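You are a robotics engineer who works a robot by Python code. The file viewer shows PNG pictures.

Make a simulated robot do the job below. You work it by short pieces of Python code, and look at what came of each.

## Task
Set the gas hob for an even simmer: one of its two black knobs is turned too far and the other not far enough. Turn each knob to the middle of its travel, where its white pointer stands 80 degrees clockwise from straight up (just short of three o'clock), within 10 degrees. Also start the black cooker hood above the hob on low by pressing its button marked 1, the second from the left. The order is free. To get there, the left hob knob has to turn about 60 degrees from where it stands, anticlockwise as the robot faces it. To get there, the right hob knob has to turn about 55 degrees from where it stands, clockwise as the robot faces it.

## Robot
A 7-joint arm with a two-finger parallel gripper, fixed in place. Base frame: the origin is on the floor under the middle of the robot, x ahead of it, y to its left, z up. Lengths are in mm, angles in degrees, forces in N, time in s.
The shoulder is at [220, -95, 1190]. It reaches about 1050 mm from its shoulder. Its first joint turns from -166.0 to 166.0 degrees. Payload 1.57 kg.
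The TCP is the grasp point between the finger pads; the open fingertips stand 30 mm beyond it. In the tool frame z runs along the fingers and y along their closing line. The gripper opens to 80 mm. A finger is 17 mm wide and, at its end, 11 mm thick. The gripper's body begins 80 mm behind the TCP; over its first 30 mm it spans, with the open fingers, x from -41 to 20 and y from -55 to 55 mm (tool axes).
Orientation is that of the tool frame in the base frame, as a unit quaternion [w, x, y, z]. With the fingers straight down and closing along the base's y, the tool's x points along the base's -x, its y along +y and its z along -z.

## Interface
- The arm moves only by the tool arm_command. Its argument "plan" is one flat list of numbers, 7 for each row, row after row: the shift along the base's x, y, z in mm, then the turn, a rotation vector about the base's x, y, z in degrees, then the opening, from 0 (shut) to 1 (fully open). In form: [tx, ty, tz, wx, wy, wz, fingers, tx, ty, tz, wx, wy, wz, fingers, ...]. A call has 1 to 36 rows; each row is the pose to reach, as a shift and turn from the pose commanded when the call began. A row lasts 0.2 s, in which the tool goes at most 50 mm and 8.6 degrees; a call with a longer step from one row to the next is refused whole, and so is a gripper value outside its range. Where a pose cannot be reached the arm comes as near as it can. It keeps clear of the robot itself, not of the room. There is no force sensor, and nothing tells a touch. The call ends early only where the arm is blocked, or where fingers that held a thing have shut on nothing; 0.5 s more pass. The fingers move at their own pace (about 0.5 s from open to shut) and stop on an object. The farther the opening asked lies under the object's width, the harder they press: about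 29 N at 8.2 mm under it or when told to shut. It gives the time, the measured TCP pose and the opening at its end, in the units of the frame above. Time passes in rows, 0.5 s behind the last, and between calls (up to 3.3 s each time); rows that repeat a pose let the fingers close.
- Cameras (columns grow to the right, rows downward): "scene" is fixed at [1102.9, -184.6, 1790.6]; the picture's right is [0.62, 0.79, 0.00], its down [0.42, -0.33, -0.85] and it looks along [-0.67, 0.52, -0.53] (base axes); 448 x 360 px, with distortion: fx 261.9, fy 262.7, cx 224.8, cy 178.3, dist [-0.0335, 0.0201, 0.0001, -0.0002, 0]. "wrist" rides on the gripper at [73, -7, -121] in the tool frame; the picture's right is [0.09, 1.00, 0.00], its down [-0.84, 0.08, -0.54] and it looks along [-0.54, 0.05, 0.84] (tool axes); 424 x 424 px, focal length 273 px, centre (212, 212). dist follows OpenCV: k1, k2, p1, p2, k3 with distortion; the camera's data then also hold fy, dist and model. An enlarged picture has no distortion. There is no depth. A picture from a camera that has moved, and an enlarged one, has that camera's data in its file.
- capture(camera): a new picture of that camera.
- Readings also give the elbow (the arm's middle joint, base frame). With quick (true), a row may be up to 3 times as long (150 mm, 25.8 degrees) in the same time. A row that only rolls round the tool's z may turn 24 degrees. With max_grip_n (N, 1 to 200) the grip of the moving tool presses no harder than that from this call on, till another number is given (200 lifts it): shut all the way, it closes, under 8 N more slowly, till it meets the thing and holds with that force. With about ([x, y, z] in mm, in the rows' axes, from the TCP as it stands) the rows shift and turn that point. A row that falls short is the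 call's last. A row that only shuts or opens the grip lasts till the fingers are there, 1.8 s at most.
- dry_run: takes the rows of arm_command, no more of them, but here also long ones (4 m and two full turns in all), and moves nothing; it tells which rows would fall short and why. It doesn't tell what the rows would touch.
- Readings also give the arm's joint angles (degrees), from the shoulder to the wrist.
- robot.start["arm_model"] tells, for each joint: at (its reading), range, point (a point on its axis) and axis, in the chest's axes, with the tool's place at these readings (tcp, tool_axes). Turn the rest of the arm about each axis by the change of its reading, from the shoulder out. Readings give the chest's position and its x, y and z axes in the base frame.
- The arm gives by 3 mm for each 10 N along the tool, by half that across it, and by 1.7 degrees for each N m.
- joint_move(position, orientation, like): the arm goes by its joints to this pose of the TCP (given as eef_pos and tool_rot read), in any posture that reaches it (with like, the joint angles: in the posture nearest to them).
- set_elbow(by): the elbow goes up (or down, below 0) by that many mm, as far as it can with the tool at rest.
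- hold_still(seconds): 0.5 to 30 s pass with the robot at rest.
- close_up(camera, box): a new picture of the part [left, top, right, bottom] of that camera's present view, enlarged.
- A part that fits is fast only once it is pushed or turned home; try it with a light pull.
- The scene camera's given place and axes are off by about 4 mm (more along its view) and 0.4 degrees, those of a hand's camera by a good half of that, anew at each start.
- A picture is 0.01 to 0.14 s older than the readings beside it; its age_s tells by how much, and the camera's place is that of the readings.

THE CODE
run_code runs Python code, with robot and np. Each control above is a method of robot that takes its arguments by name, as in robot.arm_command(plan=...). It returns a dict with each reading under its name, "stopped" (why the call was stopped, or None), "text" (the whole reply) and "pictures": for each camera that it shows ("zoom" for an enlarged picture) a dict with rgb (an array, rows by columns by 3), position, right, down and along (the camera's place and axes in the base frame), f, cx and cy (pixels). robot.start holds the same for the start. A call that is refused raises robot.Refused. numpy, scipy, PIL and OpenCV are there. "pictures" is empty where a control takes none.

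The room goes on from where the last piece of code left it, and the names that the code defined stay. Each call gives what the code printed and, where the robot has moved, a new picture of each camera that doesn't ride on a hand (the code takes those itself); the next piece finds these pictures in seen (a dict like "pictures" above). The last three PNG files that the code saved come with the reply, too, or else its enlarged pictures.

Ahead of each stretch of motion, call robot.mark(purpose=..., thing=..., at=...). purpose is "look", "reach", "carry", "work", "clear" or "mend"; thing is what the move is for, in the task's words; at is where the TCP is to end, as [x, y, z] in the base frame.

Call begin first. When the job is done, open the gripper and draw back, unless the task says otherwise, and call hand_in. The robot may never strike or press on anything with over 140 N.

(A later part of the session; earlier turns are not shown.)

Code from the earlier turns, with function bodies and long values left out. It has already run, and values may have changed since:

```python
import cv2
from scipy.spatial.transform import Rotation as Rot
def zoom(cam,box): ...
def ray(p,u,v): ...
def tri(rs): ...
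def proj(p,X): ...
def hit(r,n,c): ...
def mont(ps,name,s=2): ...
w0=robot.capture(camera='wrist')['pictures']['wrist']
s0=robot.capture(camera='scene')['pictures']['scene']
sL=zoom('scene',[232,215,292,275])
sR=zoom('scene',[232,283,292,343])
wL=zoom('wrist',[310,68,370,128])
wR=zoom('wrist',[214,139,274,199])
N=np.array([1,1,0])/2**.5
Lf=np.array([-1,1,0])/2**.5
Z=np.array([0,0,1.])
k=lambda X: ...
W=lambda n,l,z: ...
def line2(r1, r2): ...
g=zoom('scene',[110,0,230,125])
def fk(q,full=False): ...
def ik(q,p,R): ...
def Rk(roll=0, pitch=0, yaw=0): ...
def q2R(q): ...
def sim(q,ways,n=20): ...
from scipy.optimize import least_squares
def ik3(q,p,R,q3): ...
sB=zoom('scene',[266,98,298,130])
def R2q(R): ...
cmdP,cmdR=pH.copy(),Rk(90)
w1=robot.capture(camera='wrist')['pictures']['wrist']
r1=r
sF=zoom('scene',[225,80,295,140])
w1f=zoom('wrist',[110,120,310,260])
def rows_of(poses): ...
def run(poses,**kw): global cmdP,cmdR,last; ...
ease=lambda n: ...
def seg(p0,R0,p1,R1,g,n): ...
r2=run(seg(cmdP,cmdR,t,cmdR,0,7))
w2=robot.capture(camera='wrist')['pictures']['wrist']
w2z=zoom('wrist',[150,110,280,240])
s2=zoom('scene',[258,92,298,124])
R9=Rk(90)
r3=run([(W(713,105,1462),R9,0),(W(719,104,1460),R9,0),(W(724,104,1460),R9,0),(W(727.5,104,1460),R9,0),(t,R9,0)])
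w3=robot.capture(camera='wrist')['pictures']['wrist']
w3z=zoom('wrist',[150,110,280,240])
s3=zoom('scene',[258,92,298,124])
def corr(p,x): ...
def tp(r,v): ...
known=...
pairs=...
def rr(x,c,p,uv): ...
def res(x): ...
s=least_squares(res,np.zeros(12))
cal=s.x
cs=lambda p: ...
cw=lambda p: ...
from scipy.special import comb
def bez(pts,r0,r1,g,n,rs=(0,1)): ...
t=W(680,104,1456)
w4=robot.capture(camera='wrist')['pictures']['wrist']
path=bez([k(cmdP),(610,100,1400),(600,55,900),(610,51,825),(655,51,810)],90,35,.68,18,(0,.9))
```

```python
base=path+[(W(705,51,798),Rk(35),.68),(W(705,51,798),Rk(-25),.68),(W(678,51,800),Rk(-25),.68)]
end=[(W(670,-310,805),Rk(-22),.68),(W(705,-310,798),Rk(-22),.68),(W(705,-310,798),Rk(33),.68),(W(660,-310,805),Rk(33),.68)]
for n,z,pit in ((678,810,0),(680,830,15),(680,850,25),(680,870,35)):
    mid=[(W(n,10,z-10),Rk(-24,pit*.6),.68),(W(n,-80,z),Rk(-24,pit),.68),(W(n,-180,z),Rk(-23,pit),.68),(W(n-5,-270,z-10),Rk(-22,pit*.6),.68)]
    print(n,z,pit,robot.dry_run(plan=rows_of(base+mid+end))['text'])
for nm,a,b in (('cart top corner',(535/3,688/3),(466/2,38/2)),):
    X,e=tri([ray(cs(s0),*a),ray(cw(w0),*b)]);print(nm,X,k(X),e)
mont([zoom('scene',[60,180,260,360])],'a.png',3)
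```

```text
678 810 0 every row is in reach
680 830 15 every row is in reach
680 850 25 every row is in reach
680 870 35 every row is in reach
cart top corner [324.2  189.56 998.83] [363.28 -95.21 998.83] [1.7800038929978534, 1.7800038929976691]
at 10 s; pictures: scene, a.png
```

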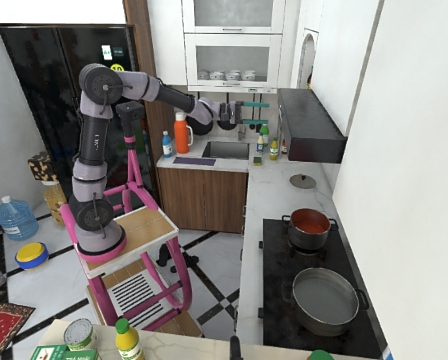

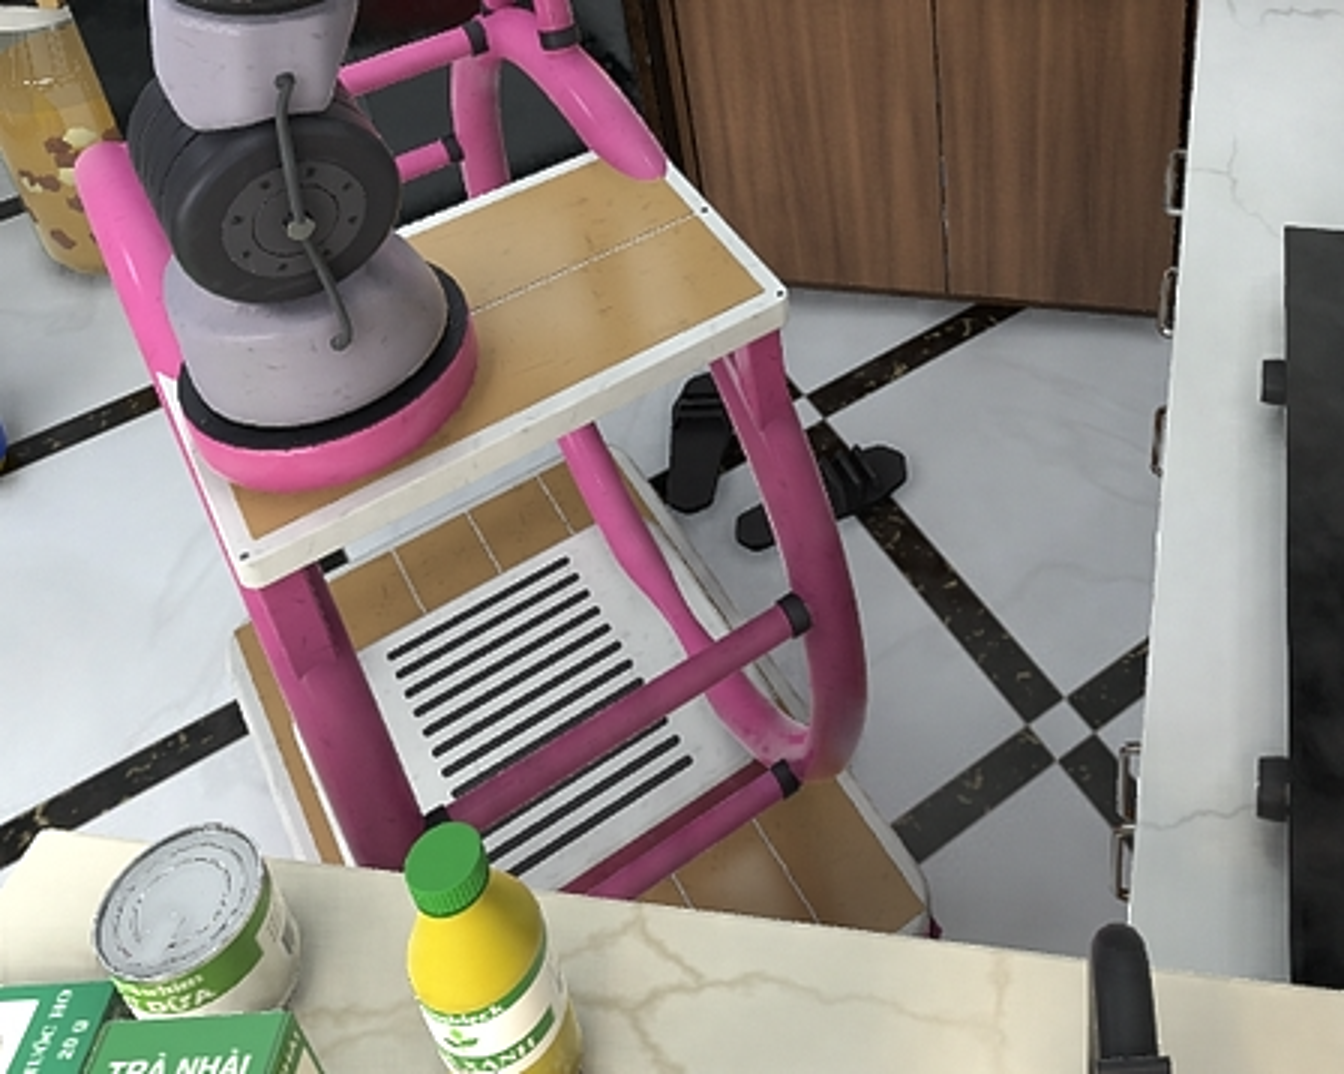

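```python
path=bez([k(cmdP),(640,100,1400),(645,55,900),(645,51,830),(660,51,812)],90,35,.68,18,(0,.9))
d=robot.dry_run(plan=rows_of(path));print(d['text'])
assert 'every row' in d['text']
robot.mark(purpose='reach',thing='left hob knob',at=path[-1][0].tolist())
r5=run(path)
w5=robot.capture(camera='wrist')['pictures']['wrist']; w5z=zoom('wrist',[132,110,292,270]); s5=zoom('scene',[222,215,282,275])
mont([w5],'a.png',2);mont([w5z],'b.png',3);mont([s5],'c.png',3)
```

```text
len 650.8294447428461 max step 43.89023230443086
every row is in reach
time: 13.7
eef_pos: [431.0, 503.2, 812.1]
tool_rot: [-0.456, 0.705, 0.061, 0.54]
finger_gap: 54.7
joint angles: [-94.8, 84.5, -11.9, 102.1, 79.6, -103.4, -99.7]
elbow: [190.2, 343.0, 1189.5]
joints allow a turn about the tool's z of: [340.0, -70.0]
chest position: [220.6, 1.0, 1189.1]
chest axes: [[1.0, 0.0, -0.0006], [0.0, 1.0, -0.0008], [0.0006, 0.0008, 1.0]]
stopped None k [660.58  51.05 812.1 ] cmd [660.  51. 812.] rot err [0.23 0.07 0.12]
at 14 s; pictures: scene, a.png, b.png, c.png
```

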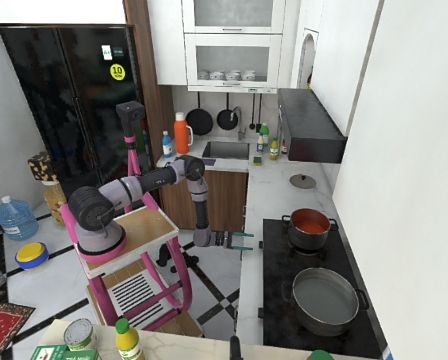

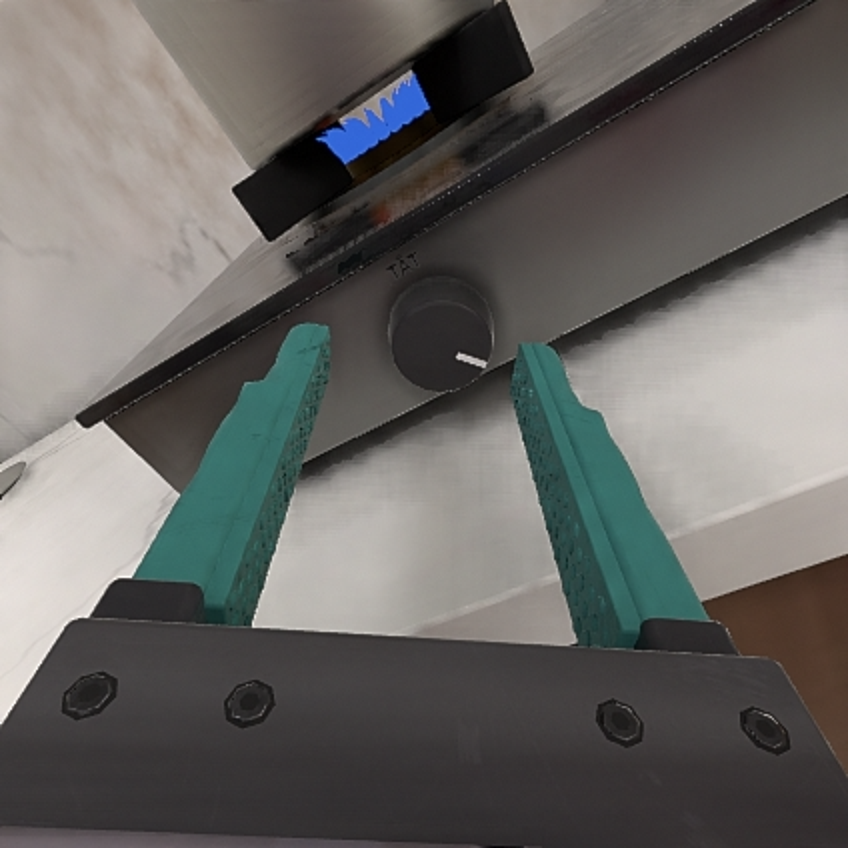

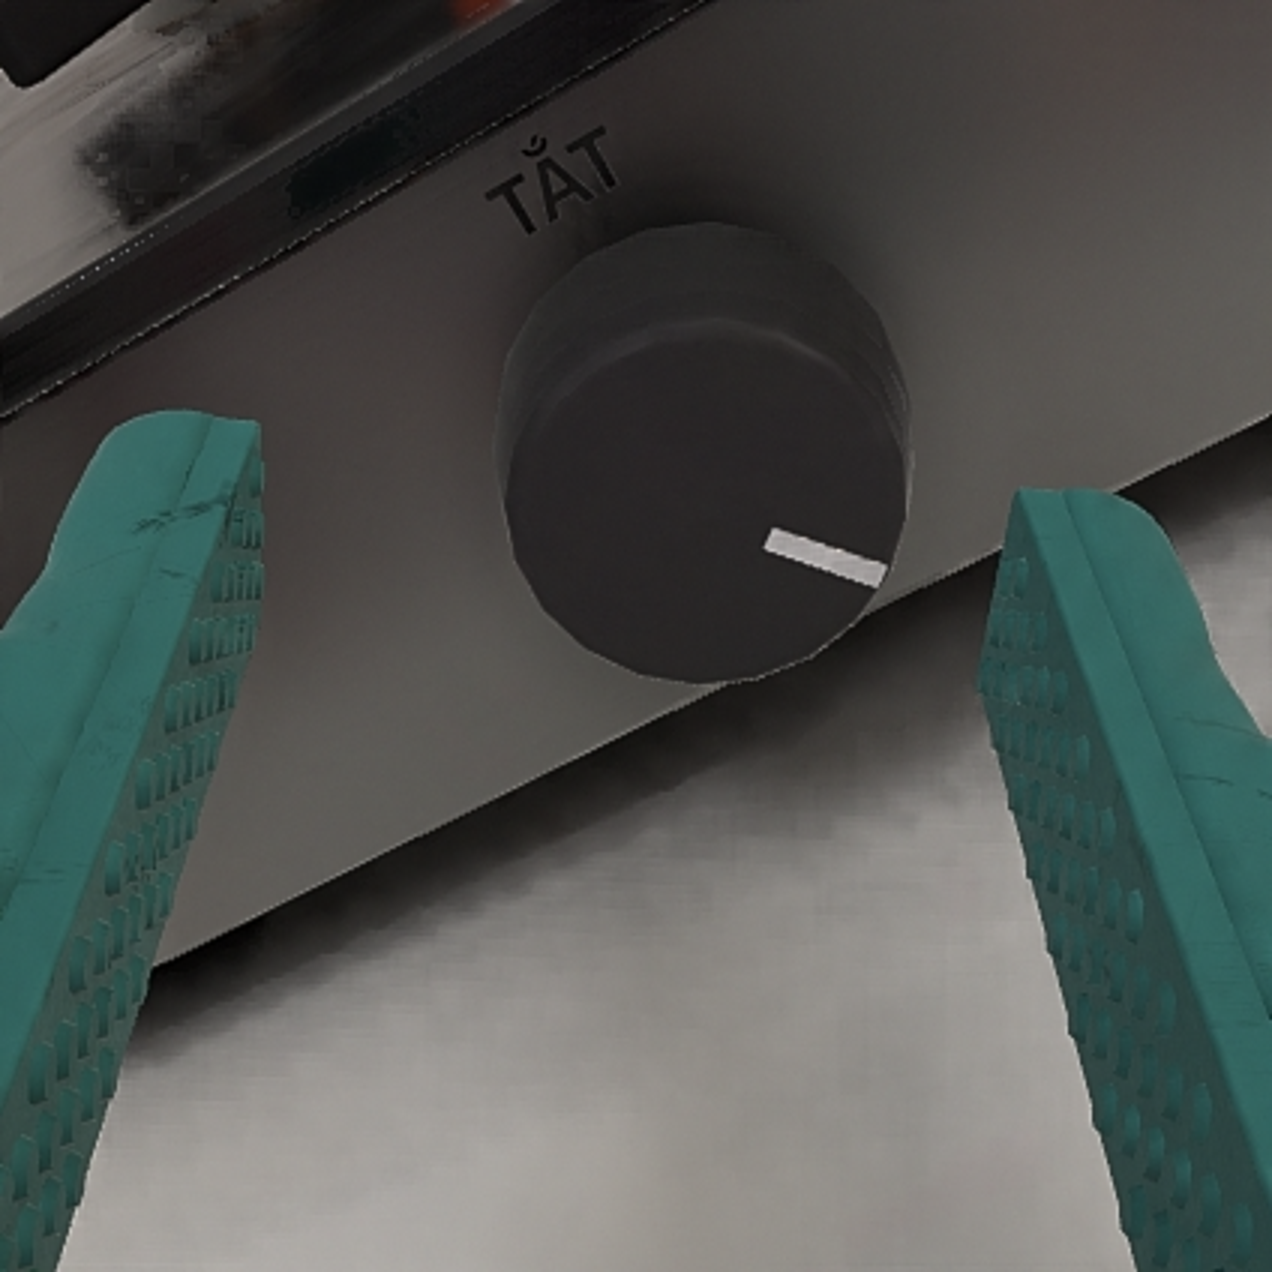

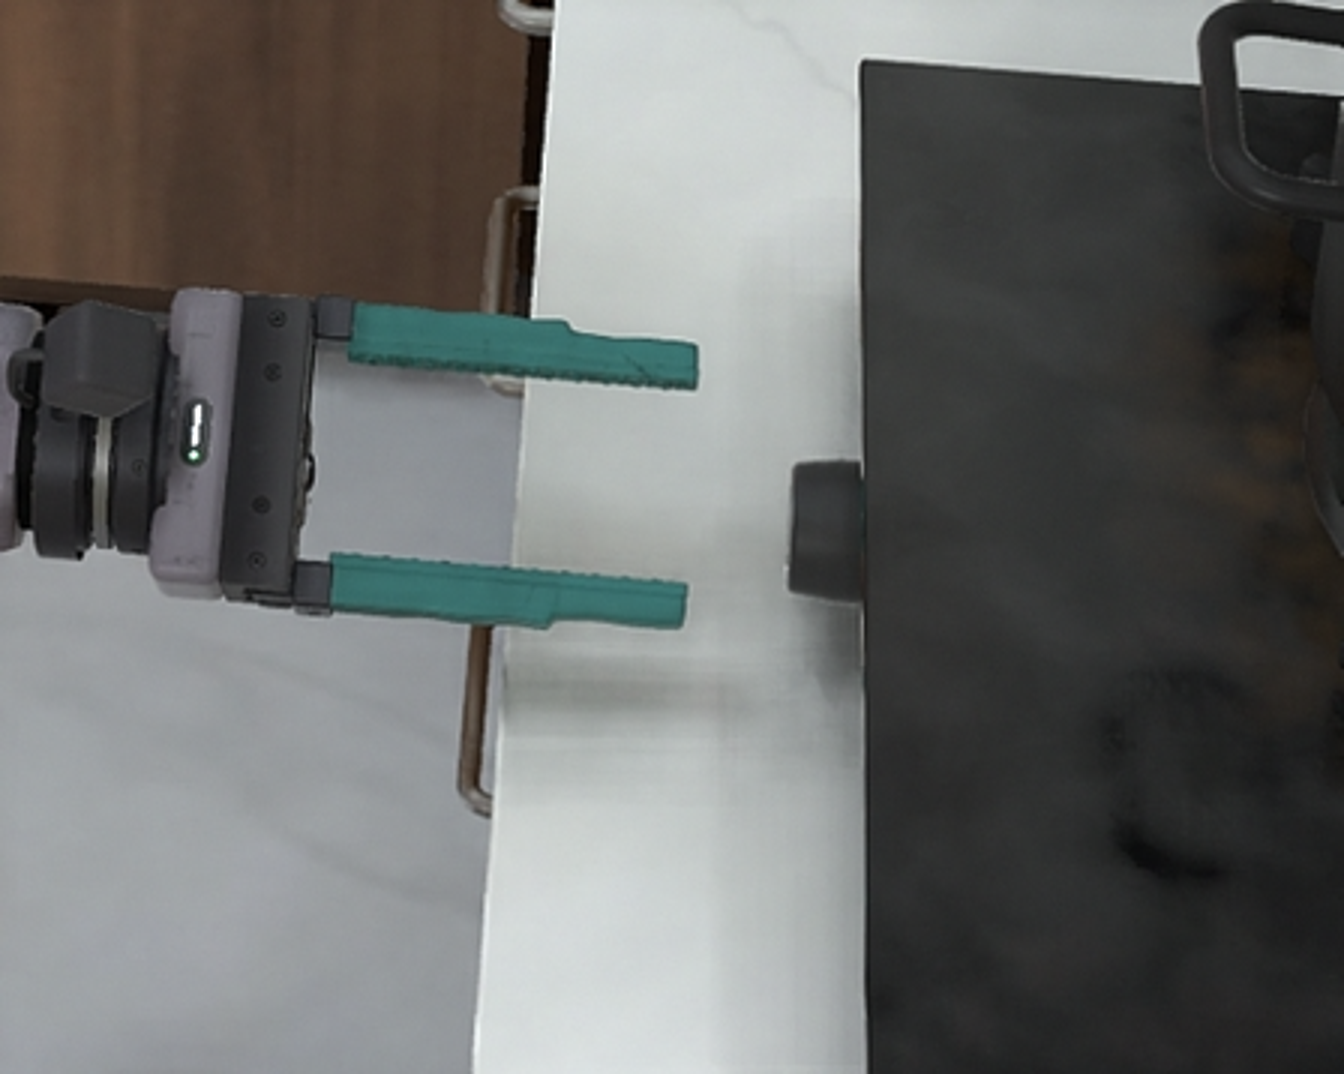

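```python
known+= [('s',s5,((698+687)/6,(367+605)/6),tp(r5,[0,0,30]))]
pairs['KL'].append(('w',w5z,(706/3,511/3)))
s=least_squares(res,cal);cal=s.x;res(cal);print(cal,s.cost)
for a in ('KL','KR','crack'):print(a,res.X[a])
def circ(p,pts,n,sc=3):
    Q=np.array([k(hit(ray(cw(p),u/sc,v/sc),N,n))[1:] for u,v in pts])
    s=least_squares(lambda x:np.linalg.norm(Q-x[:2],axis=1)-x[2],np.r_[Q.mean(0),18]);return s.x,np.abs(s.fun).max()
def pointer(p,seed,n,sc=3):
    G=cv2.resize(p['rgb'],None,fx=sc,fy=sc,interpolation=cv2.INTER_CUBIC).min(2).astype(float)
    m=(G>G[seed[1],seed[0]]*.68).astype(np.uint8);_,lab=cv2.connectedComponents(m);v,u=np.nonzero(lab==lab[seed[1],seed[0]])
    c=cw(p);Q=np.array([k(hit(ray(c,(a+.5)/sc,(b+.5)/sc),N,n))[1:] for a,b in zip(u[:8000],v[:8000])])
    e=np.linalg.svd(Q-Q.mean(0),full_matrices=False)[2][0]
    return Q.mean(0),np.degrees(np.arctan2(-e[0],e[1]))%180,len(u)
nL=res.X['KL'][0]
cL,e=circ(w5z,[(504,503),(514,560),(551,623),(608,664),(680,683),(753,680),(816,655),(867,609),(897,553),(905,490),(886,425),(518,445)],nL);print(cL,e)
m,a,n=pointer(w5z,(825,557),nL);print(m,a,n,np.degrees(np.arctan2(-(m[0]-cL[0]),m[1]-cL[1])))
for nb in (738,741,744): print(nb,circ(w5z,[(497,440),(508,355),(545,292),(600,245),(680,223),(757,230),(830,268),(883,330),(910,410)],nb))
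for nb in (741,):
    print('bottom',[k(hit(ray(cw(w5),u/2,v/2),N,nb)) for u,v in ((305,461),(846,195))])
    print('top',[k(hit(ray(cw(w5),u/2,v/2),N,736)) for u,v in ((88,428),(812,3))])
print('tips',k(hit(ray(cs(s5),(698+687)/6,(367+605)/6),Lf,51)),'face',k(hit(ray(cs(s5),790/3,529/3),Lf,51)))
```

```text
[ 4.46  0.71  9.78 -0.31  0.35  0.02  2.91 -0.73  2.45  0.05 -0.21 -0.09] 12.832560566194608
KL [719.11  48.13 799.37]
KR [ 718.24 -311.26  800.22]
crack [ 640.56 -321.86  762.72]
[ 47.48 799.02  17.89] 0.20674023871703184
[ 40.12 789.6 ] 140.03323974923336 2878 142.01268233227415
738 (array([ 47.36, 799.34,  19.9 ]), np.float64(0.34984774027541476))
741 (array([ 47.92, 798.21,  20.2 ]), np.float64(0.35518667944782933))
744 (array([ 48.49, 797.07,  20.51]), np.float64(0.36052561875907685))
bottom [array([741.  , 133.26, 771.68]), array([741.  , -95.6 , 771.57])]
top [array([736.  , 200.62, 834.67]), array([736.  , -91.55, 833.5 ])]
tips [690.57  51.   810.09] face [718.88  51.   796.51]
at 14 s; pictures: none, as the robot has not moved
```

```python
gL=W(704,47.5,799);R35=Rk(35)
robot.mark(purpose='reach',thing='left hob knob',at=gL.tolist())
r6=run([(W(666,49.5,807),R35,.68),(W(677,48,801.5),R35,.68),(W(690,47.5,799),R35,.68),(W(700,47.5,799),R35,.68),(gL,R35,.68),(gL,R35,0)])
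w6=robot.capture(camera='wrist')['pictures']['wrist']; w6z=zoom('wrist',[132,110,292,270]); s6=zoom('scene',[222,215,282,275])
mont([w6z],'b.png',3);mont([s6],'c.png',2)
print(robot.dry_run(plan=rows_of(seg(gL,R35,gL,Rk(-26),0,8)))['text'])
```

```text
time: 16.0
eef_pos: [462.2, 532.6, 798.6]
tool_rot: [-0.456, 0.703, 0.063, 0.541]
finger_gap: 38.9
joint angles: [-91.5, 86.6, -12.9, 95.0, 74.8, -98.5, -104.7]
elbow: [215.8, 341.8, 1178.5]
joints allow a turn about the tool's z of: [340.0, -70.0]
chest position: [220.5, 1.1, 1189.1]
chest axes: [[1.0, 0.0, -0.0005], [0.0, 1.0, -0.0009], [0.0005, 0.0009, 1.0]]
stopped None k [703.43  49.78 798.6 ] cmd [704.   47.5 799. ] rot err [ 0.01 -0.14  0.25]
every row is in reach
at 16 s; pictures: scene, b.png, c.png
```

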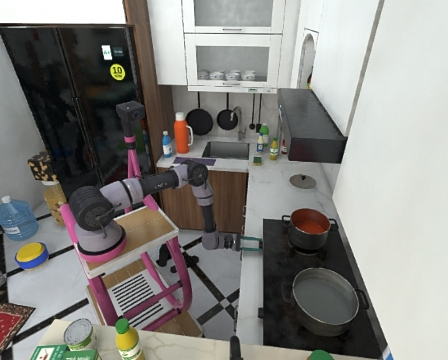

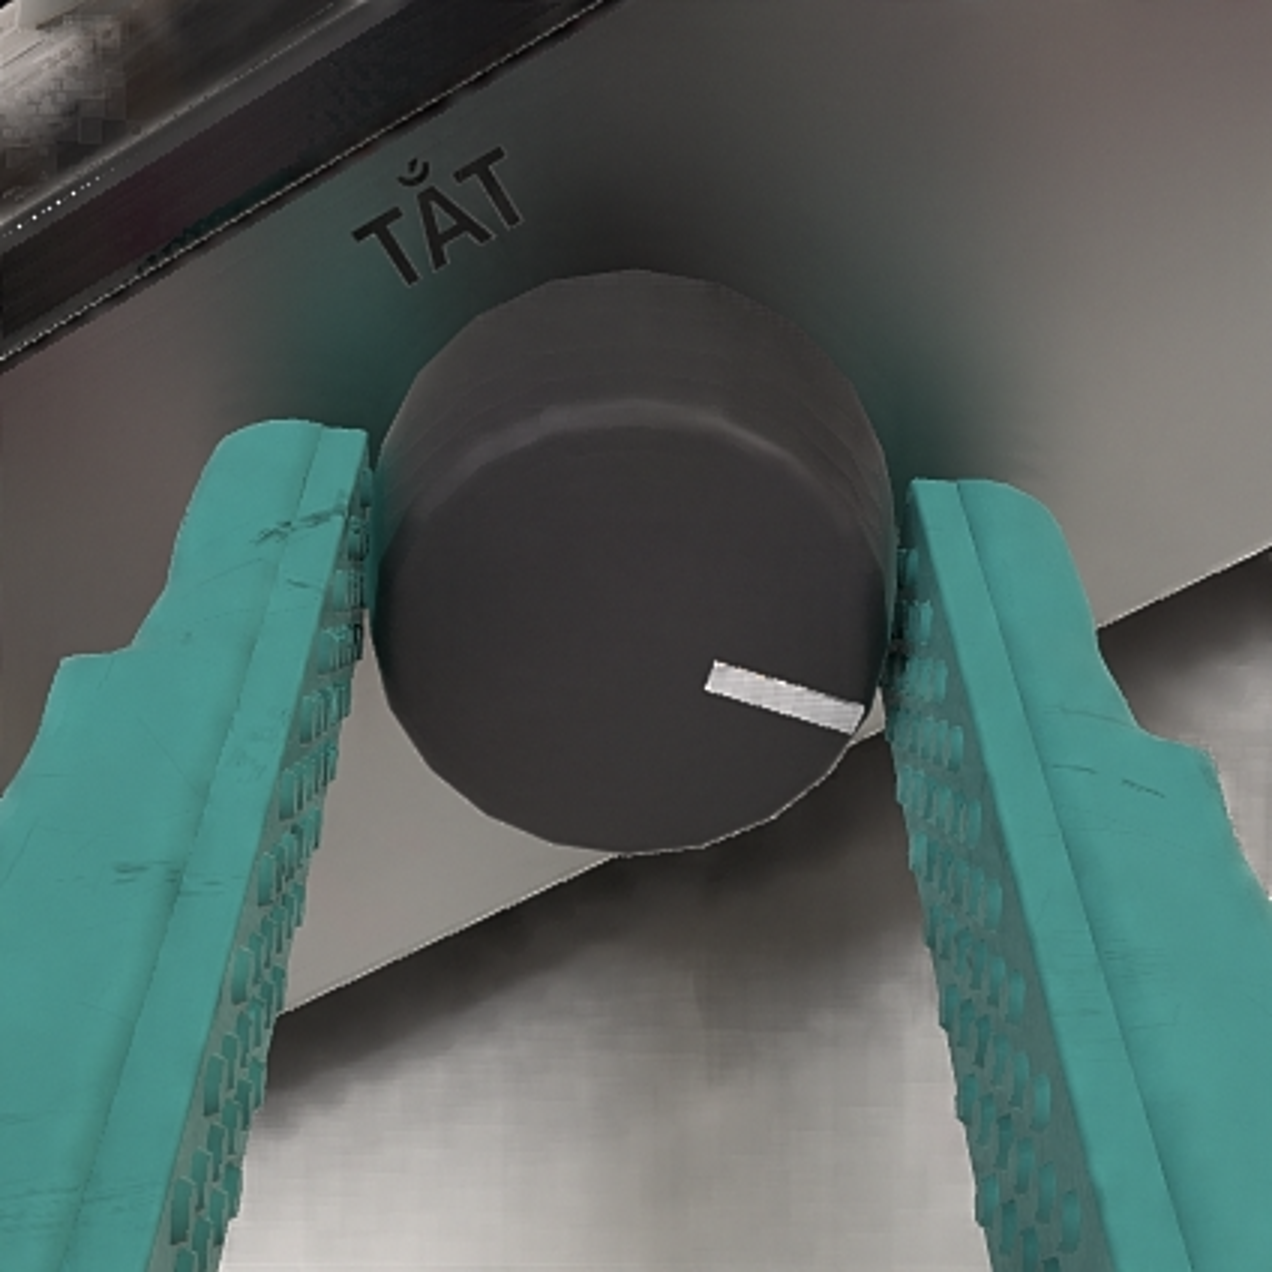

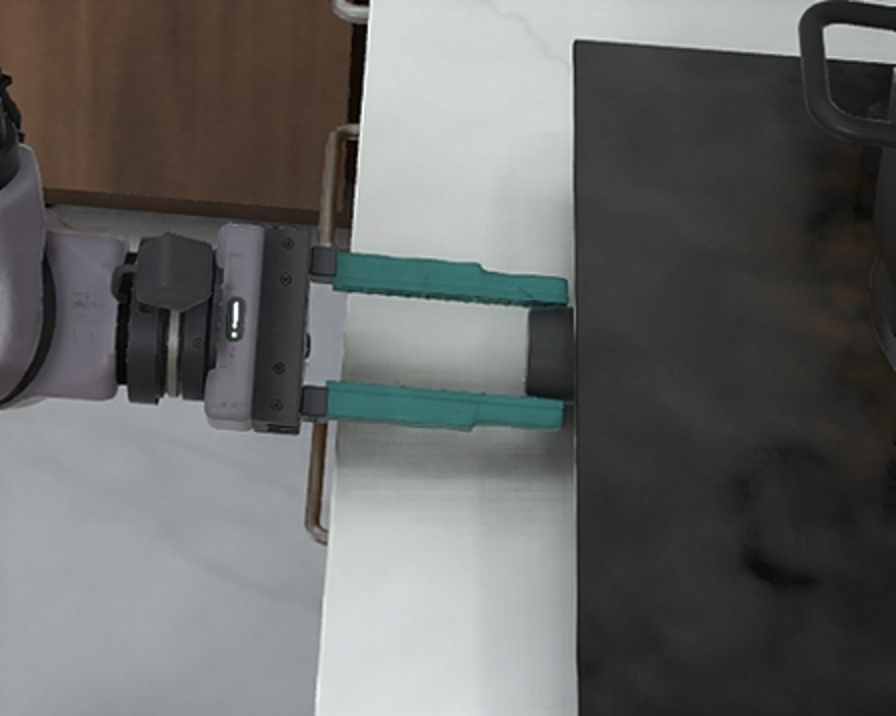

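```python
m,a,n=pointer(w6z,(785,697),719);print(m,a,n)
print(circ(w6z,[(396,716),(437,775),(493,820),(560,847),(630,856),(703,847),(774,819),(829,775),(869,716)],719))
assert 132<a<146
gL2=W(704,49.3,798.6); rollL=35-(a-80)
robot.mark(purpose='work',thing='left hob knob',at=gL2.tolist())
r7=run([(gL2,R,0) for _,R,_ in seg(gL,R35,gL2,Rk(rollL),0,12)])
w7=robot.capture(camera='wrist')['pictures']['wrist']; w7z=zoom('wrist',[132,110,292,270])
mont([w7],'a.png',2);mont([w7z],'b.png',3)
print(pointer(w7z,(785,697),719))
```

```text
[ 40.84 789.89] 138.8678650318639 4610
(array([ 48.03, 798.85,  17.7 ]), np.float64(0.05245519701510304))
time: 18.7
eef_pos: [462.6, 532.2, 798.6]
tool_rot: [-0.132, 0.583, 0.399, 0.695]
finger_gap: 38.9
joint angles: [-96.6, 88.0, -18.7, 95.0, 76.4, -92.6, -161.8]
elbow: [185.0, 338.5, 1167.3]
joints allow a turn about the tool's z of: [360.0, -10.0]
chest position: [220.6, 0.8, 1189.1]
chest axes: [[1.0, 0.0, -0.0006], [0.0, 1.0, -0.0006], [0.0006, 0.0006, 1.0]]
stopped None k [703.43  49.21 798.6 ] cmd [704.   49.3 798.6] rot err [ 0.23 -0.08  0.14]
(array([ 36.67, 802.87]), np.float64(80.07493879611673), 4556)
at 19 s; pictures: scene, a.png, b.png
```

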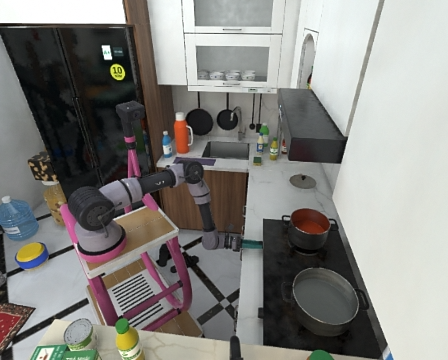

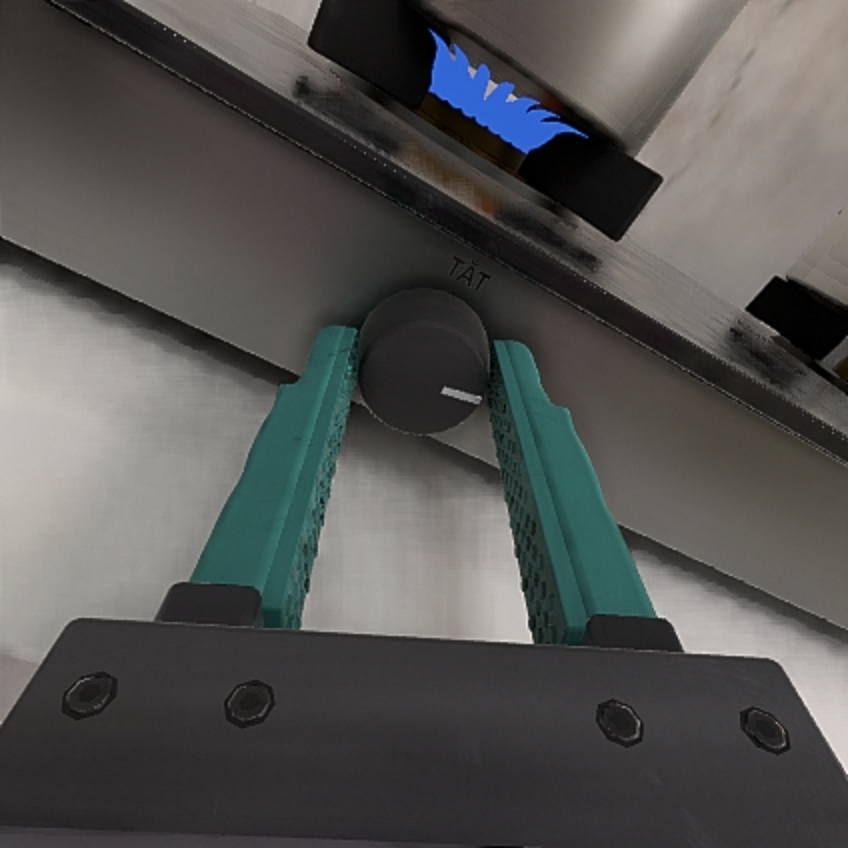

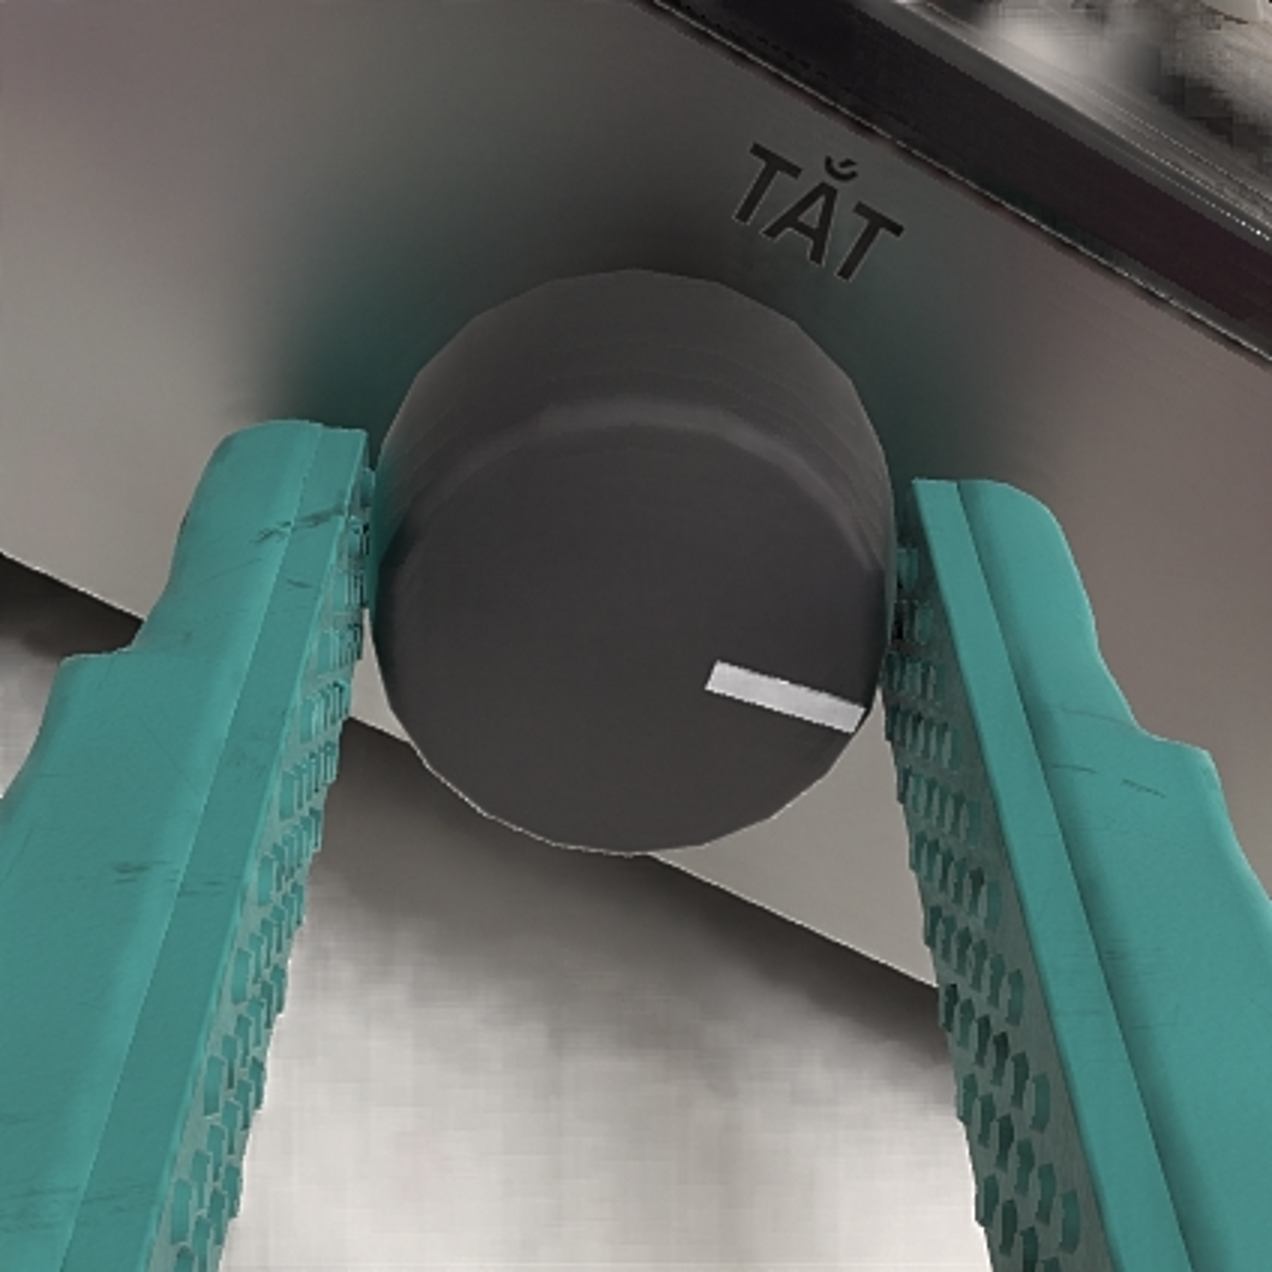

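```python
RL=Rk(rollL);t=W(677,49.3,802)
robot.mark(purpose='clear',thing='left hob knob',at=t.tolist())
r8=run([(gL2,RL,.68),(W(697,49.3,798.6),RL,.68),(W(685,49.3,800),RL,.68),(t,RL,.68)])
w8z=zoom('wrist',[132,110,292,270]);mont([w8z],'b.png',2)
u=(proj(cw(w8z),W(719,36.7,802.9))*3).astype(int);print(pointer(w8z,u,719))
def cross(pit,n=13):
    P=bez([k(cmdP),(676,20,830),(676,-280,830),(676,-310,806)],rollL,-22,.68,n);o=[]
    for p,R,g_ in P:
        s=(49.3-k(p)[1])/359.3
        o.append((p,Rk(rollL+(-22-rollL)*s,pit*np.sin(np.pi*s)),g_))
    return o
for pit in (0,12,20):
    print(pit,robot.dry_run(plan=rows_of(cross(pit)+[(W(704,-310,799),Rk(-22),.68),(W(704,-310,799),Rk(35),.68),(W(640,-310,830),Rk(35),.68)]))['text'])
sim(np.array(last['joint angles']),[(p,R) for p,R,_ in cross(12)],2)
```

```text
time: 20.3
eef_pos: [444.7, 515.2, 801.8]
tool_rot: [-0.131, 0.584, 0.4, 0.694]
finger_gap: 54.8
joint angles: [-99.0, 87.4, -18.2, 98.9, 79.1, -95.0, -159.1]
elbow: [165.2, 336.3, 1172.9]
joints allow a turn about the tool's z of: [360.0, -10.0]
chest position: [220.6, 1.0, 1189.1]
chest axes: [[1.0, -0.0001, -0.0006], [0.0001, 1.0, -0.0008], [0.0006, 0.0008, 1.0]]
stopped None k [678.75  49.85 801.8 ] cmd [677.   49.3 802. ] rot err [0.15 0.13 0.1 ]
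(array([ 36.89, 802.54]), np.float64(79.53728647191403), 3538)
len 364.0465112169253 max step 37.03961596683833
0 every row is in reach
len 364.0465112169253 max step 37.03961596683833
12 every row is in reach
len 364.0465112169253 max step 37.03961596683833
20 every row is in reach
len 364.0465112169253 max step 37.03961596683833
turn 1 q [ -99.   87.  -18.  100.   78.  -95. -159.] elbow [ 357.  121. 1176.] margin 13.0
turn 2 q [ -98.   85.  -19.  103.   75.  -94. -157.] elbow [ 363.  117. 1187.] margin 14.0
turn 3 q [ -96.   84.  -20.  107.   71.  -93. -154.] elbow [ 374.  108. 1200.] margin 16.0
turn 3 q [ -93.   82.  -21.  111.   66.  -92. -151.] elbow [ 389.   94. 1211.] margin 19.0
turn 2 q [ -91.   82.  -23.  115.   61.  -93. -147.] elbow [ 404.   78. 1216.] margin 23.0
turn 1 q [ -88.   82.  -25.  117.   57.  -95. -143.] elbow [ 419.   62. 1213.] margin 27.0
turn 0 q [ -85.   83.  -27.  118.   56.  -98. -139.] elbow [ 434.   44. 1204.] margin 29.0
turn 1 q [ -82.   86.  -29.  118.   56. -104. -134.] elbow [ 449.   24. 1189.] margin 29.0
turn 2 q [ -78.   88.  -30.  117.   58. -110. -129.] elbow [ 463.    1. 1169.] margin 29.0
turn 3 q [ -75.   91.  -32.  115.   62. -117. -124.] elbow [ 476.  -26. 1145.] margin 27.0
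turn 3 q [ -72.   94.  -33.  113.   65. -122. -119.] elbow [ 483.  -49. 1126.] margin 24.0
turn 2 q [ -70.   96.  -33.  111.   68. -125. -117.] elbow [ 487.  -63. 1112.] margin 22.0
turn 1 q [ -69.   97.  -33.  110.   68. -126. -116.] elbow [ 488.  -68. 1107.] margin 21.0
at 20 s; pictures: scene, b.png
```

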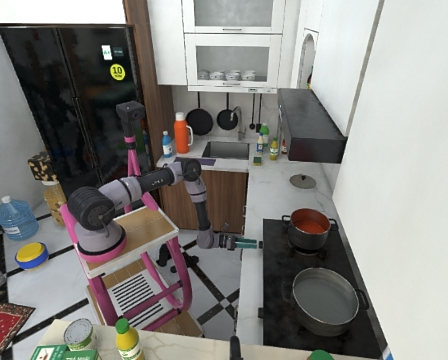

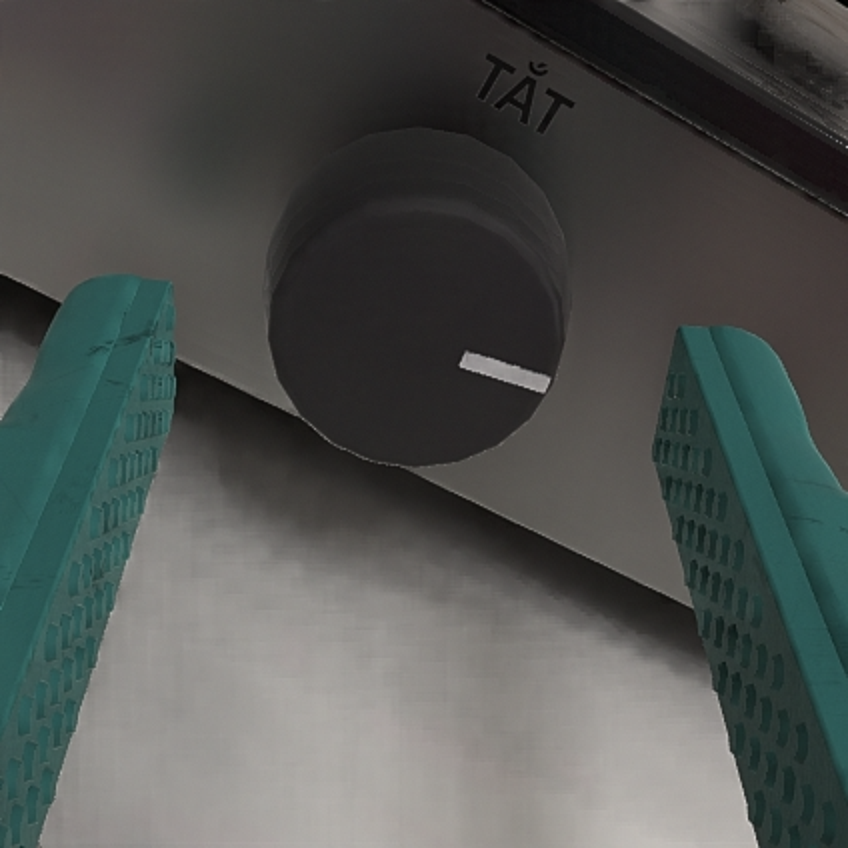

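```python
path=cross(12)
robot.mark(purpose='reach',thing='right hob knob',at=path[-1][0].tolist())
r9=run(path)
w9=robot.capture(camera='wrist')['pictures']['wrist']; w9z=zoom('wrist',[132,110,292,270]); s9=zoom('scene',[212,280,282,350])
mont([w9],'a.png',2);mont([w9z],'b.png',3);mont([s9],'c.png',3)
```

```text
len 364.0465112169253 max step 37.03961596683833
time: 23.1
eef_pos: [696.8, 259.3, 804.6]
tool_rot: [-0.141, 0.591, 0.391, 0.692]
finger_gap: 54.8
joint angles: [-68.9, 96.2, -32.8, 110.8, 68.2, -126.1, -116.6]
elbow: [395.0, 296.9, 1107.5]
joints allow a turn about the tool's z of: [360.0, -60.0]
chest position: [221.0, 0.5, 1189.0]
chest axes: [[1.0, 0.0, -0.0009], [0.0, 1.0, -0.0004], [0.0009, 0.0004, 1.0]]
stopped None k [ 676.06 -309.36  804.6 ] cmd [ 676. -310.  806.] rot err [0.03 0.2  0.  ]
at 23 s; pictures: scene, a.png, b.png, c.png
```

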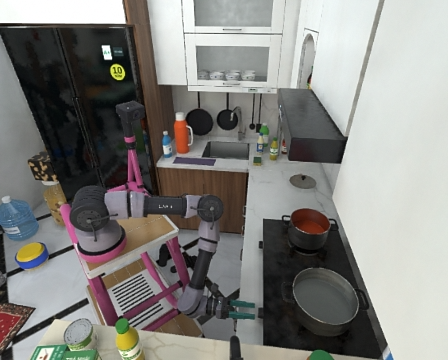

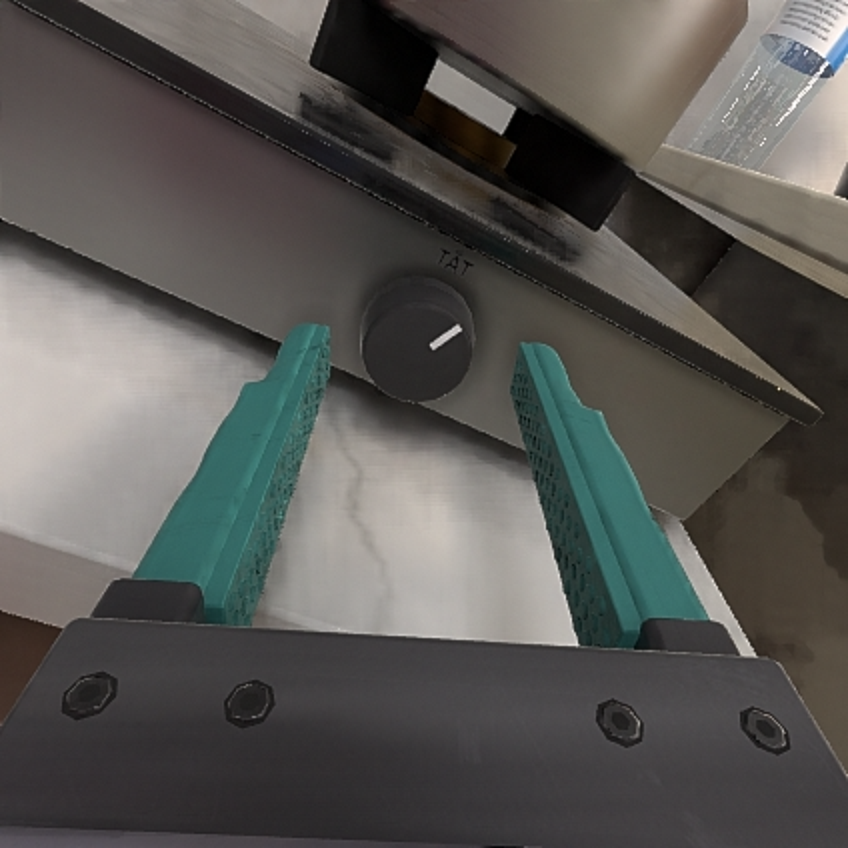

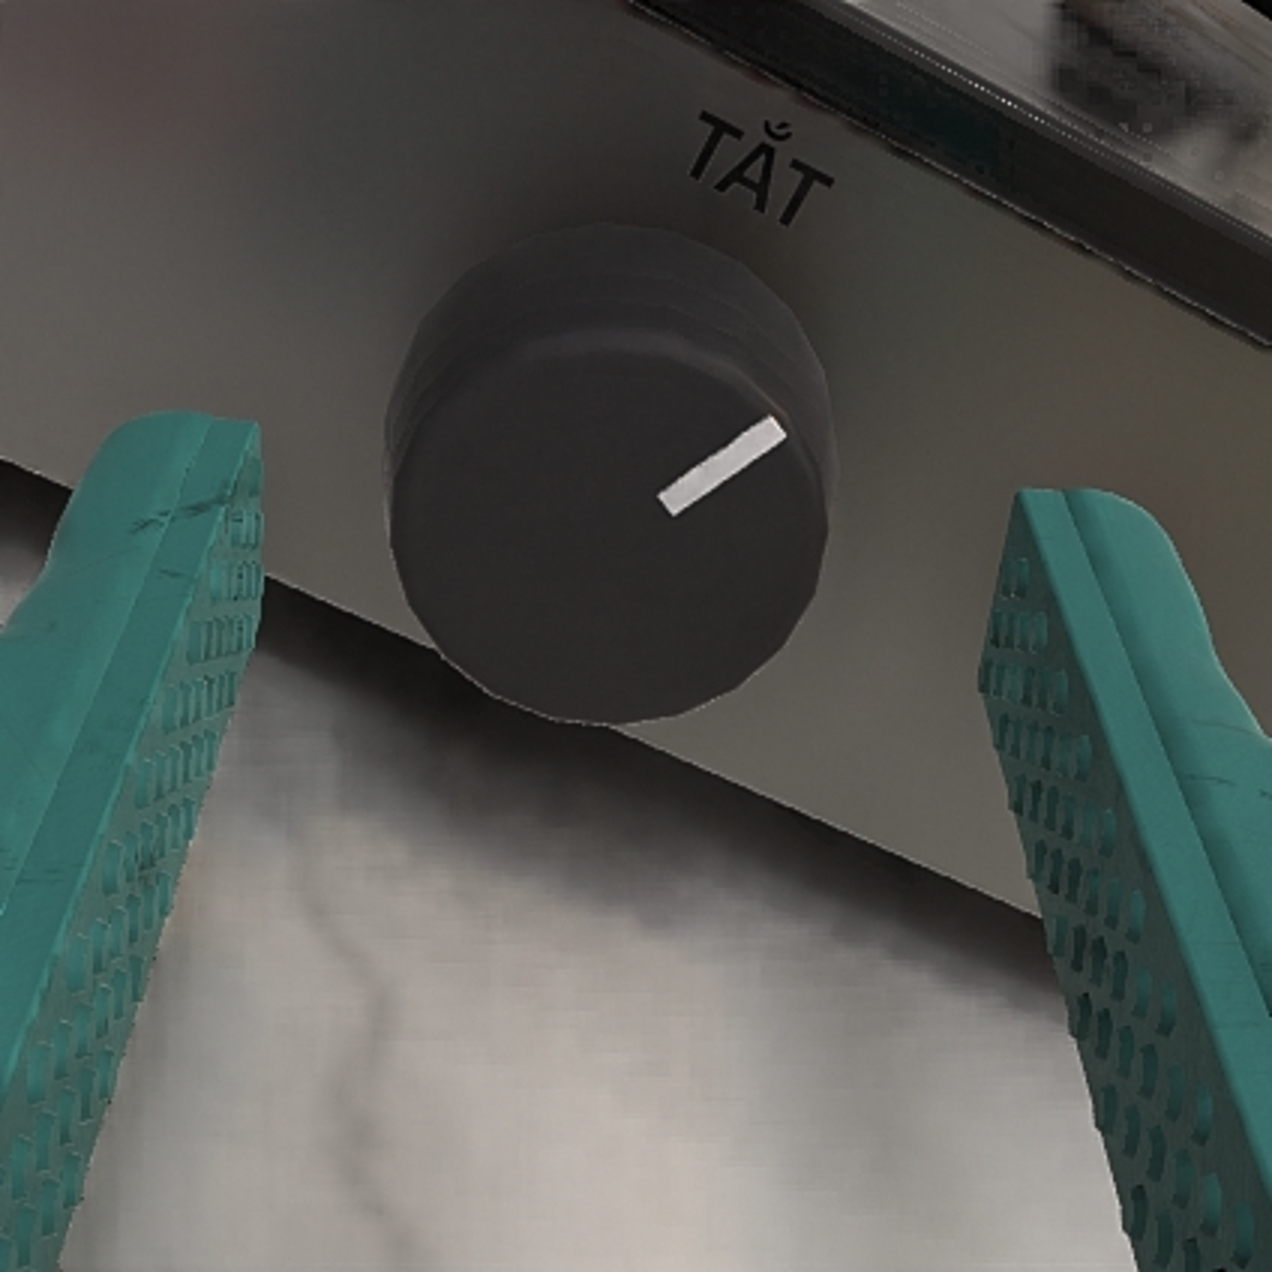

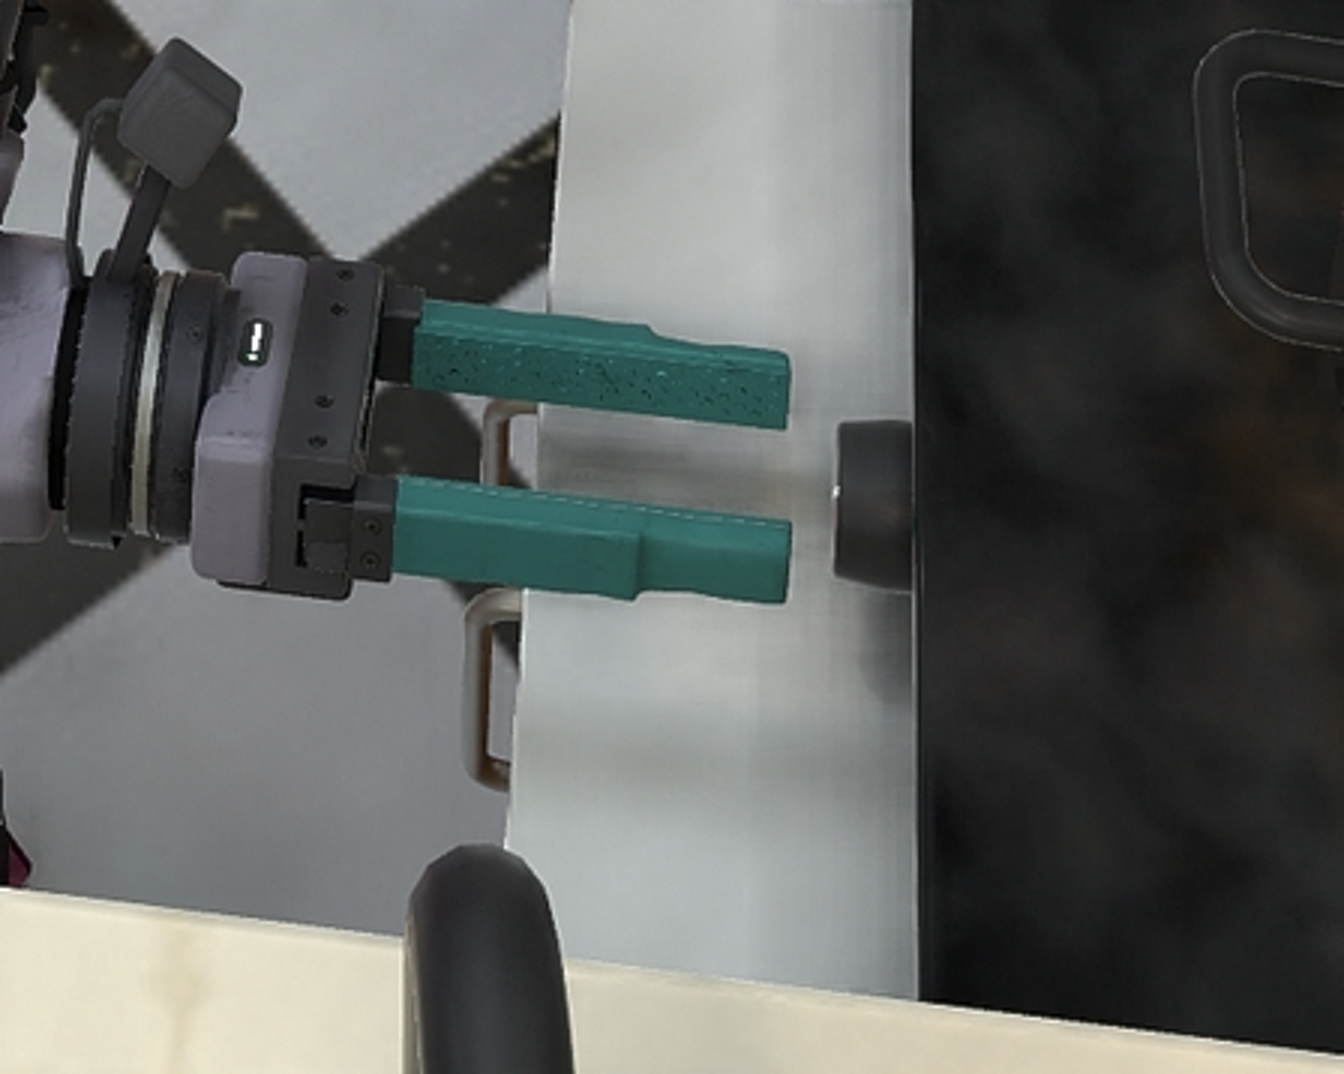

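```python
print('left ref',circ(w8z,[(270,335),(283,385),(313,428),(356,456),(405,466),(456,460),(502,438),(539,402),(561,356)],719,2))
cR,e=circ(w9z,[(390,530),(404,598),(440,655),(490,695),(550,719),(615,725),(680,714),(737,686),(785,642),(816,587),(828,523)],719);print(cR,e)
print(pointer(w9z,(722,466),719))
print('tips',k(hit(ray(cs(s9),788/3,477/3),Z,804.6)),'face',k(hit(ray(cs(s9),836/3,500/3),Z,798.6)))
```

```text
left ref (array([ 48.69, 800.97,  17.68]), np.float64(0.2695959849355205))
[-311.95  800.49   17.91] 0.17039623813594673
(array([-317.36,  810.4 ]), np.float64(25.135439844603752), 3768)
tips [ 705.55 -309.39  804.6 ] face [ 718.27 -310.5   798.6 ]
at 23 s; pictures: none, as the robot has not moved
```

```python
gR=W(703.7,-311.2,798.7);R22=Rk(-22)
robot.mark(purpose='reach',thing='right hob knob',at=gR.tolist())
r10=run([(W(682,-311,801),R22,.68),(W(692,-311.2,798.7),R22,.68),(W(700,-311.2,798.7),R22,.68),(gR,R22,.68),(gR,R22,0)])
w10z=zoom('wrist',[132,110,292,270]); s10=zoom('scene',[212,280,282,350])
mont([w10z,s10],'b.png',2)
u=(proj(cw(w10z),W(719,-317.4,810.4))*3).astype(int);m,a,n=pointer(w10z,u,719);print(u,m,a,n)
print(robot.dry_run(plan=rows_of(seg(gR,R22,gR,Rk(34),0,8)))['text'])
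```

```text
time: 25.1
eef_pos: [718.3, 277.5, 797.7]
tool_rot: [-0.141, 0.591, 0.391, 0.691]
finger_gap: 38.3
joint angles: [-68.4, 96.6, -33.9, 106.2, 63.8, -119.8, -121.2]
elbow: [397.9, 293.9, 1107.0]
joints allow a turn about the tool's z of: [360.0, -60.0]
chest position: [220.9, 0.6, 1189.0]
chest axes: [[1.0, 0.0, -0.0009], [0.0, 1.0, -0.0005], [0.0009, 0.0005, 1.0]]
stopped None k [ 704.14 -311.69  797.7 ] cmd [ 703.7 -311.2  798.7] rot err [0.04 0.28 0.02]
[771 558] [-316.67  811.38] 24.86118143109337 5156
every row is in reach
at 25 s; pictures: scene, b.png
```

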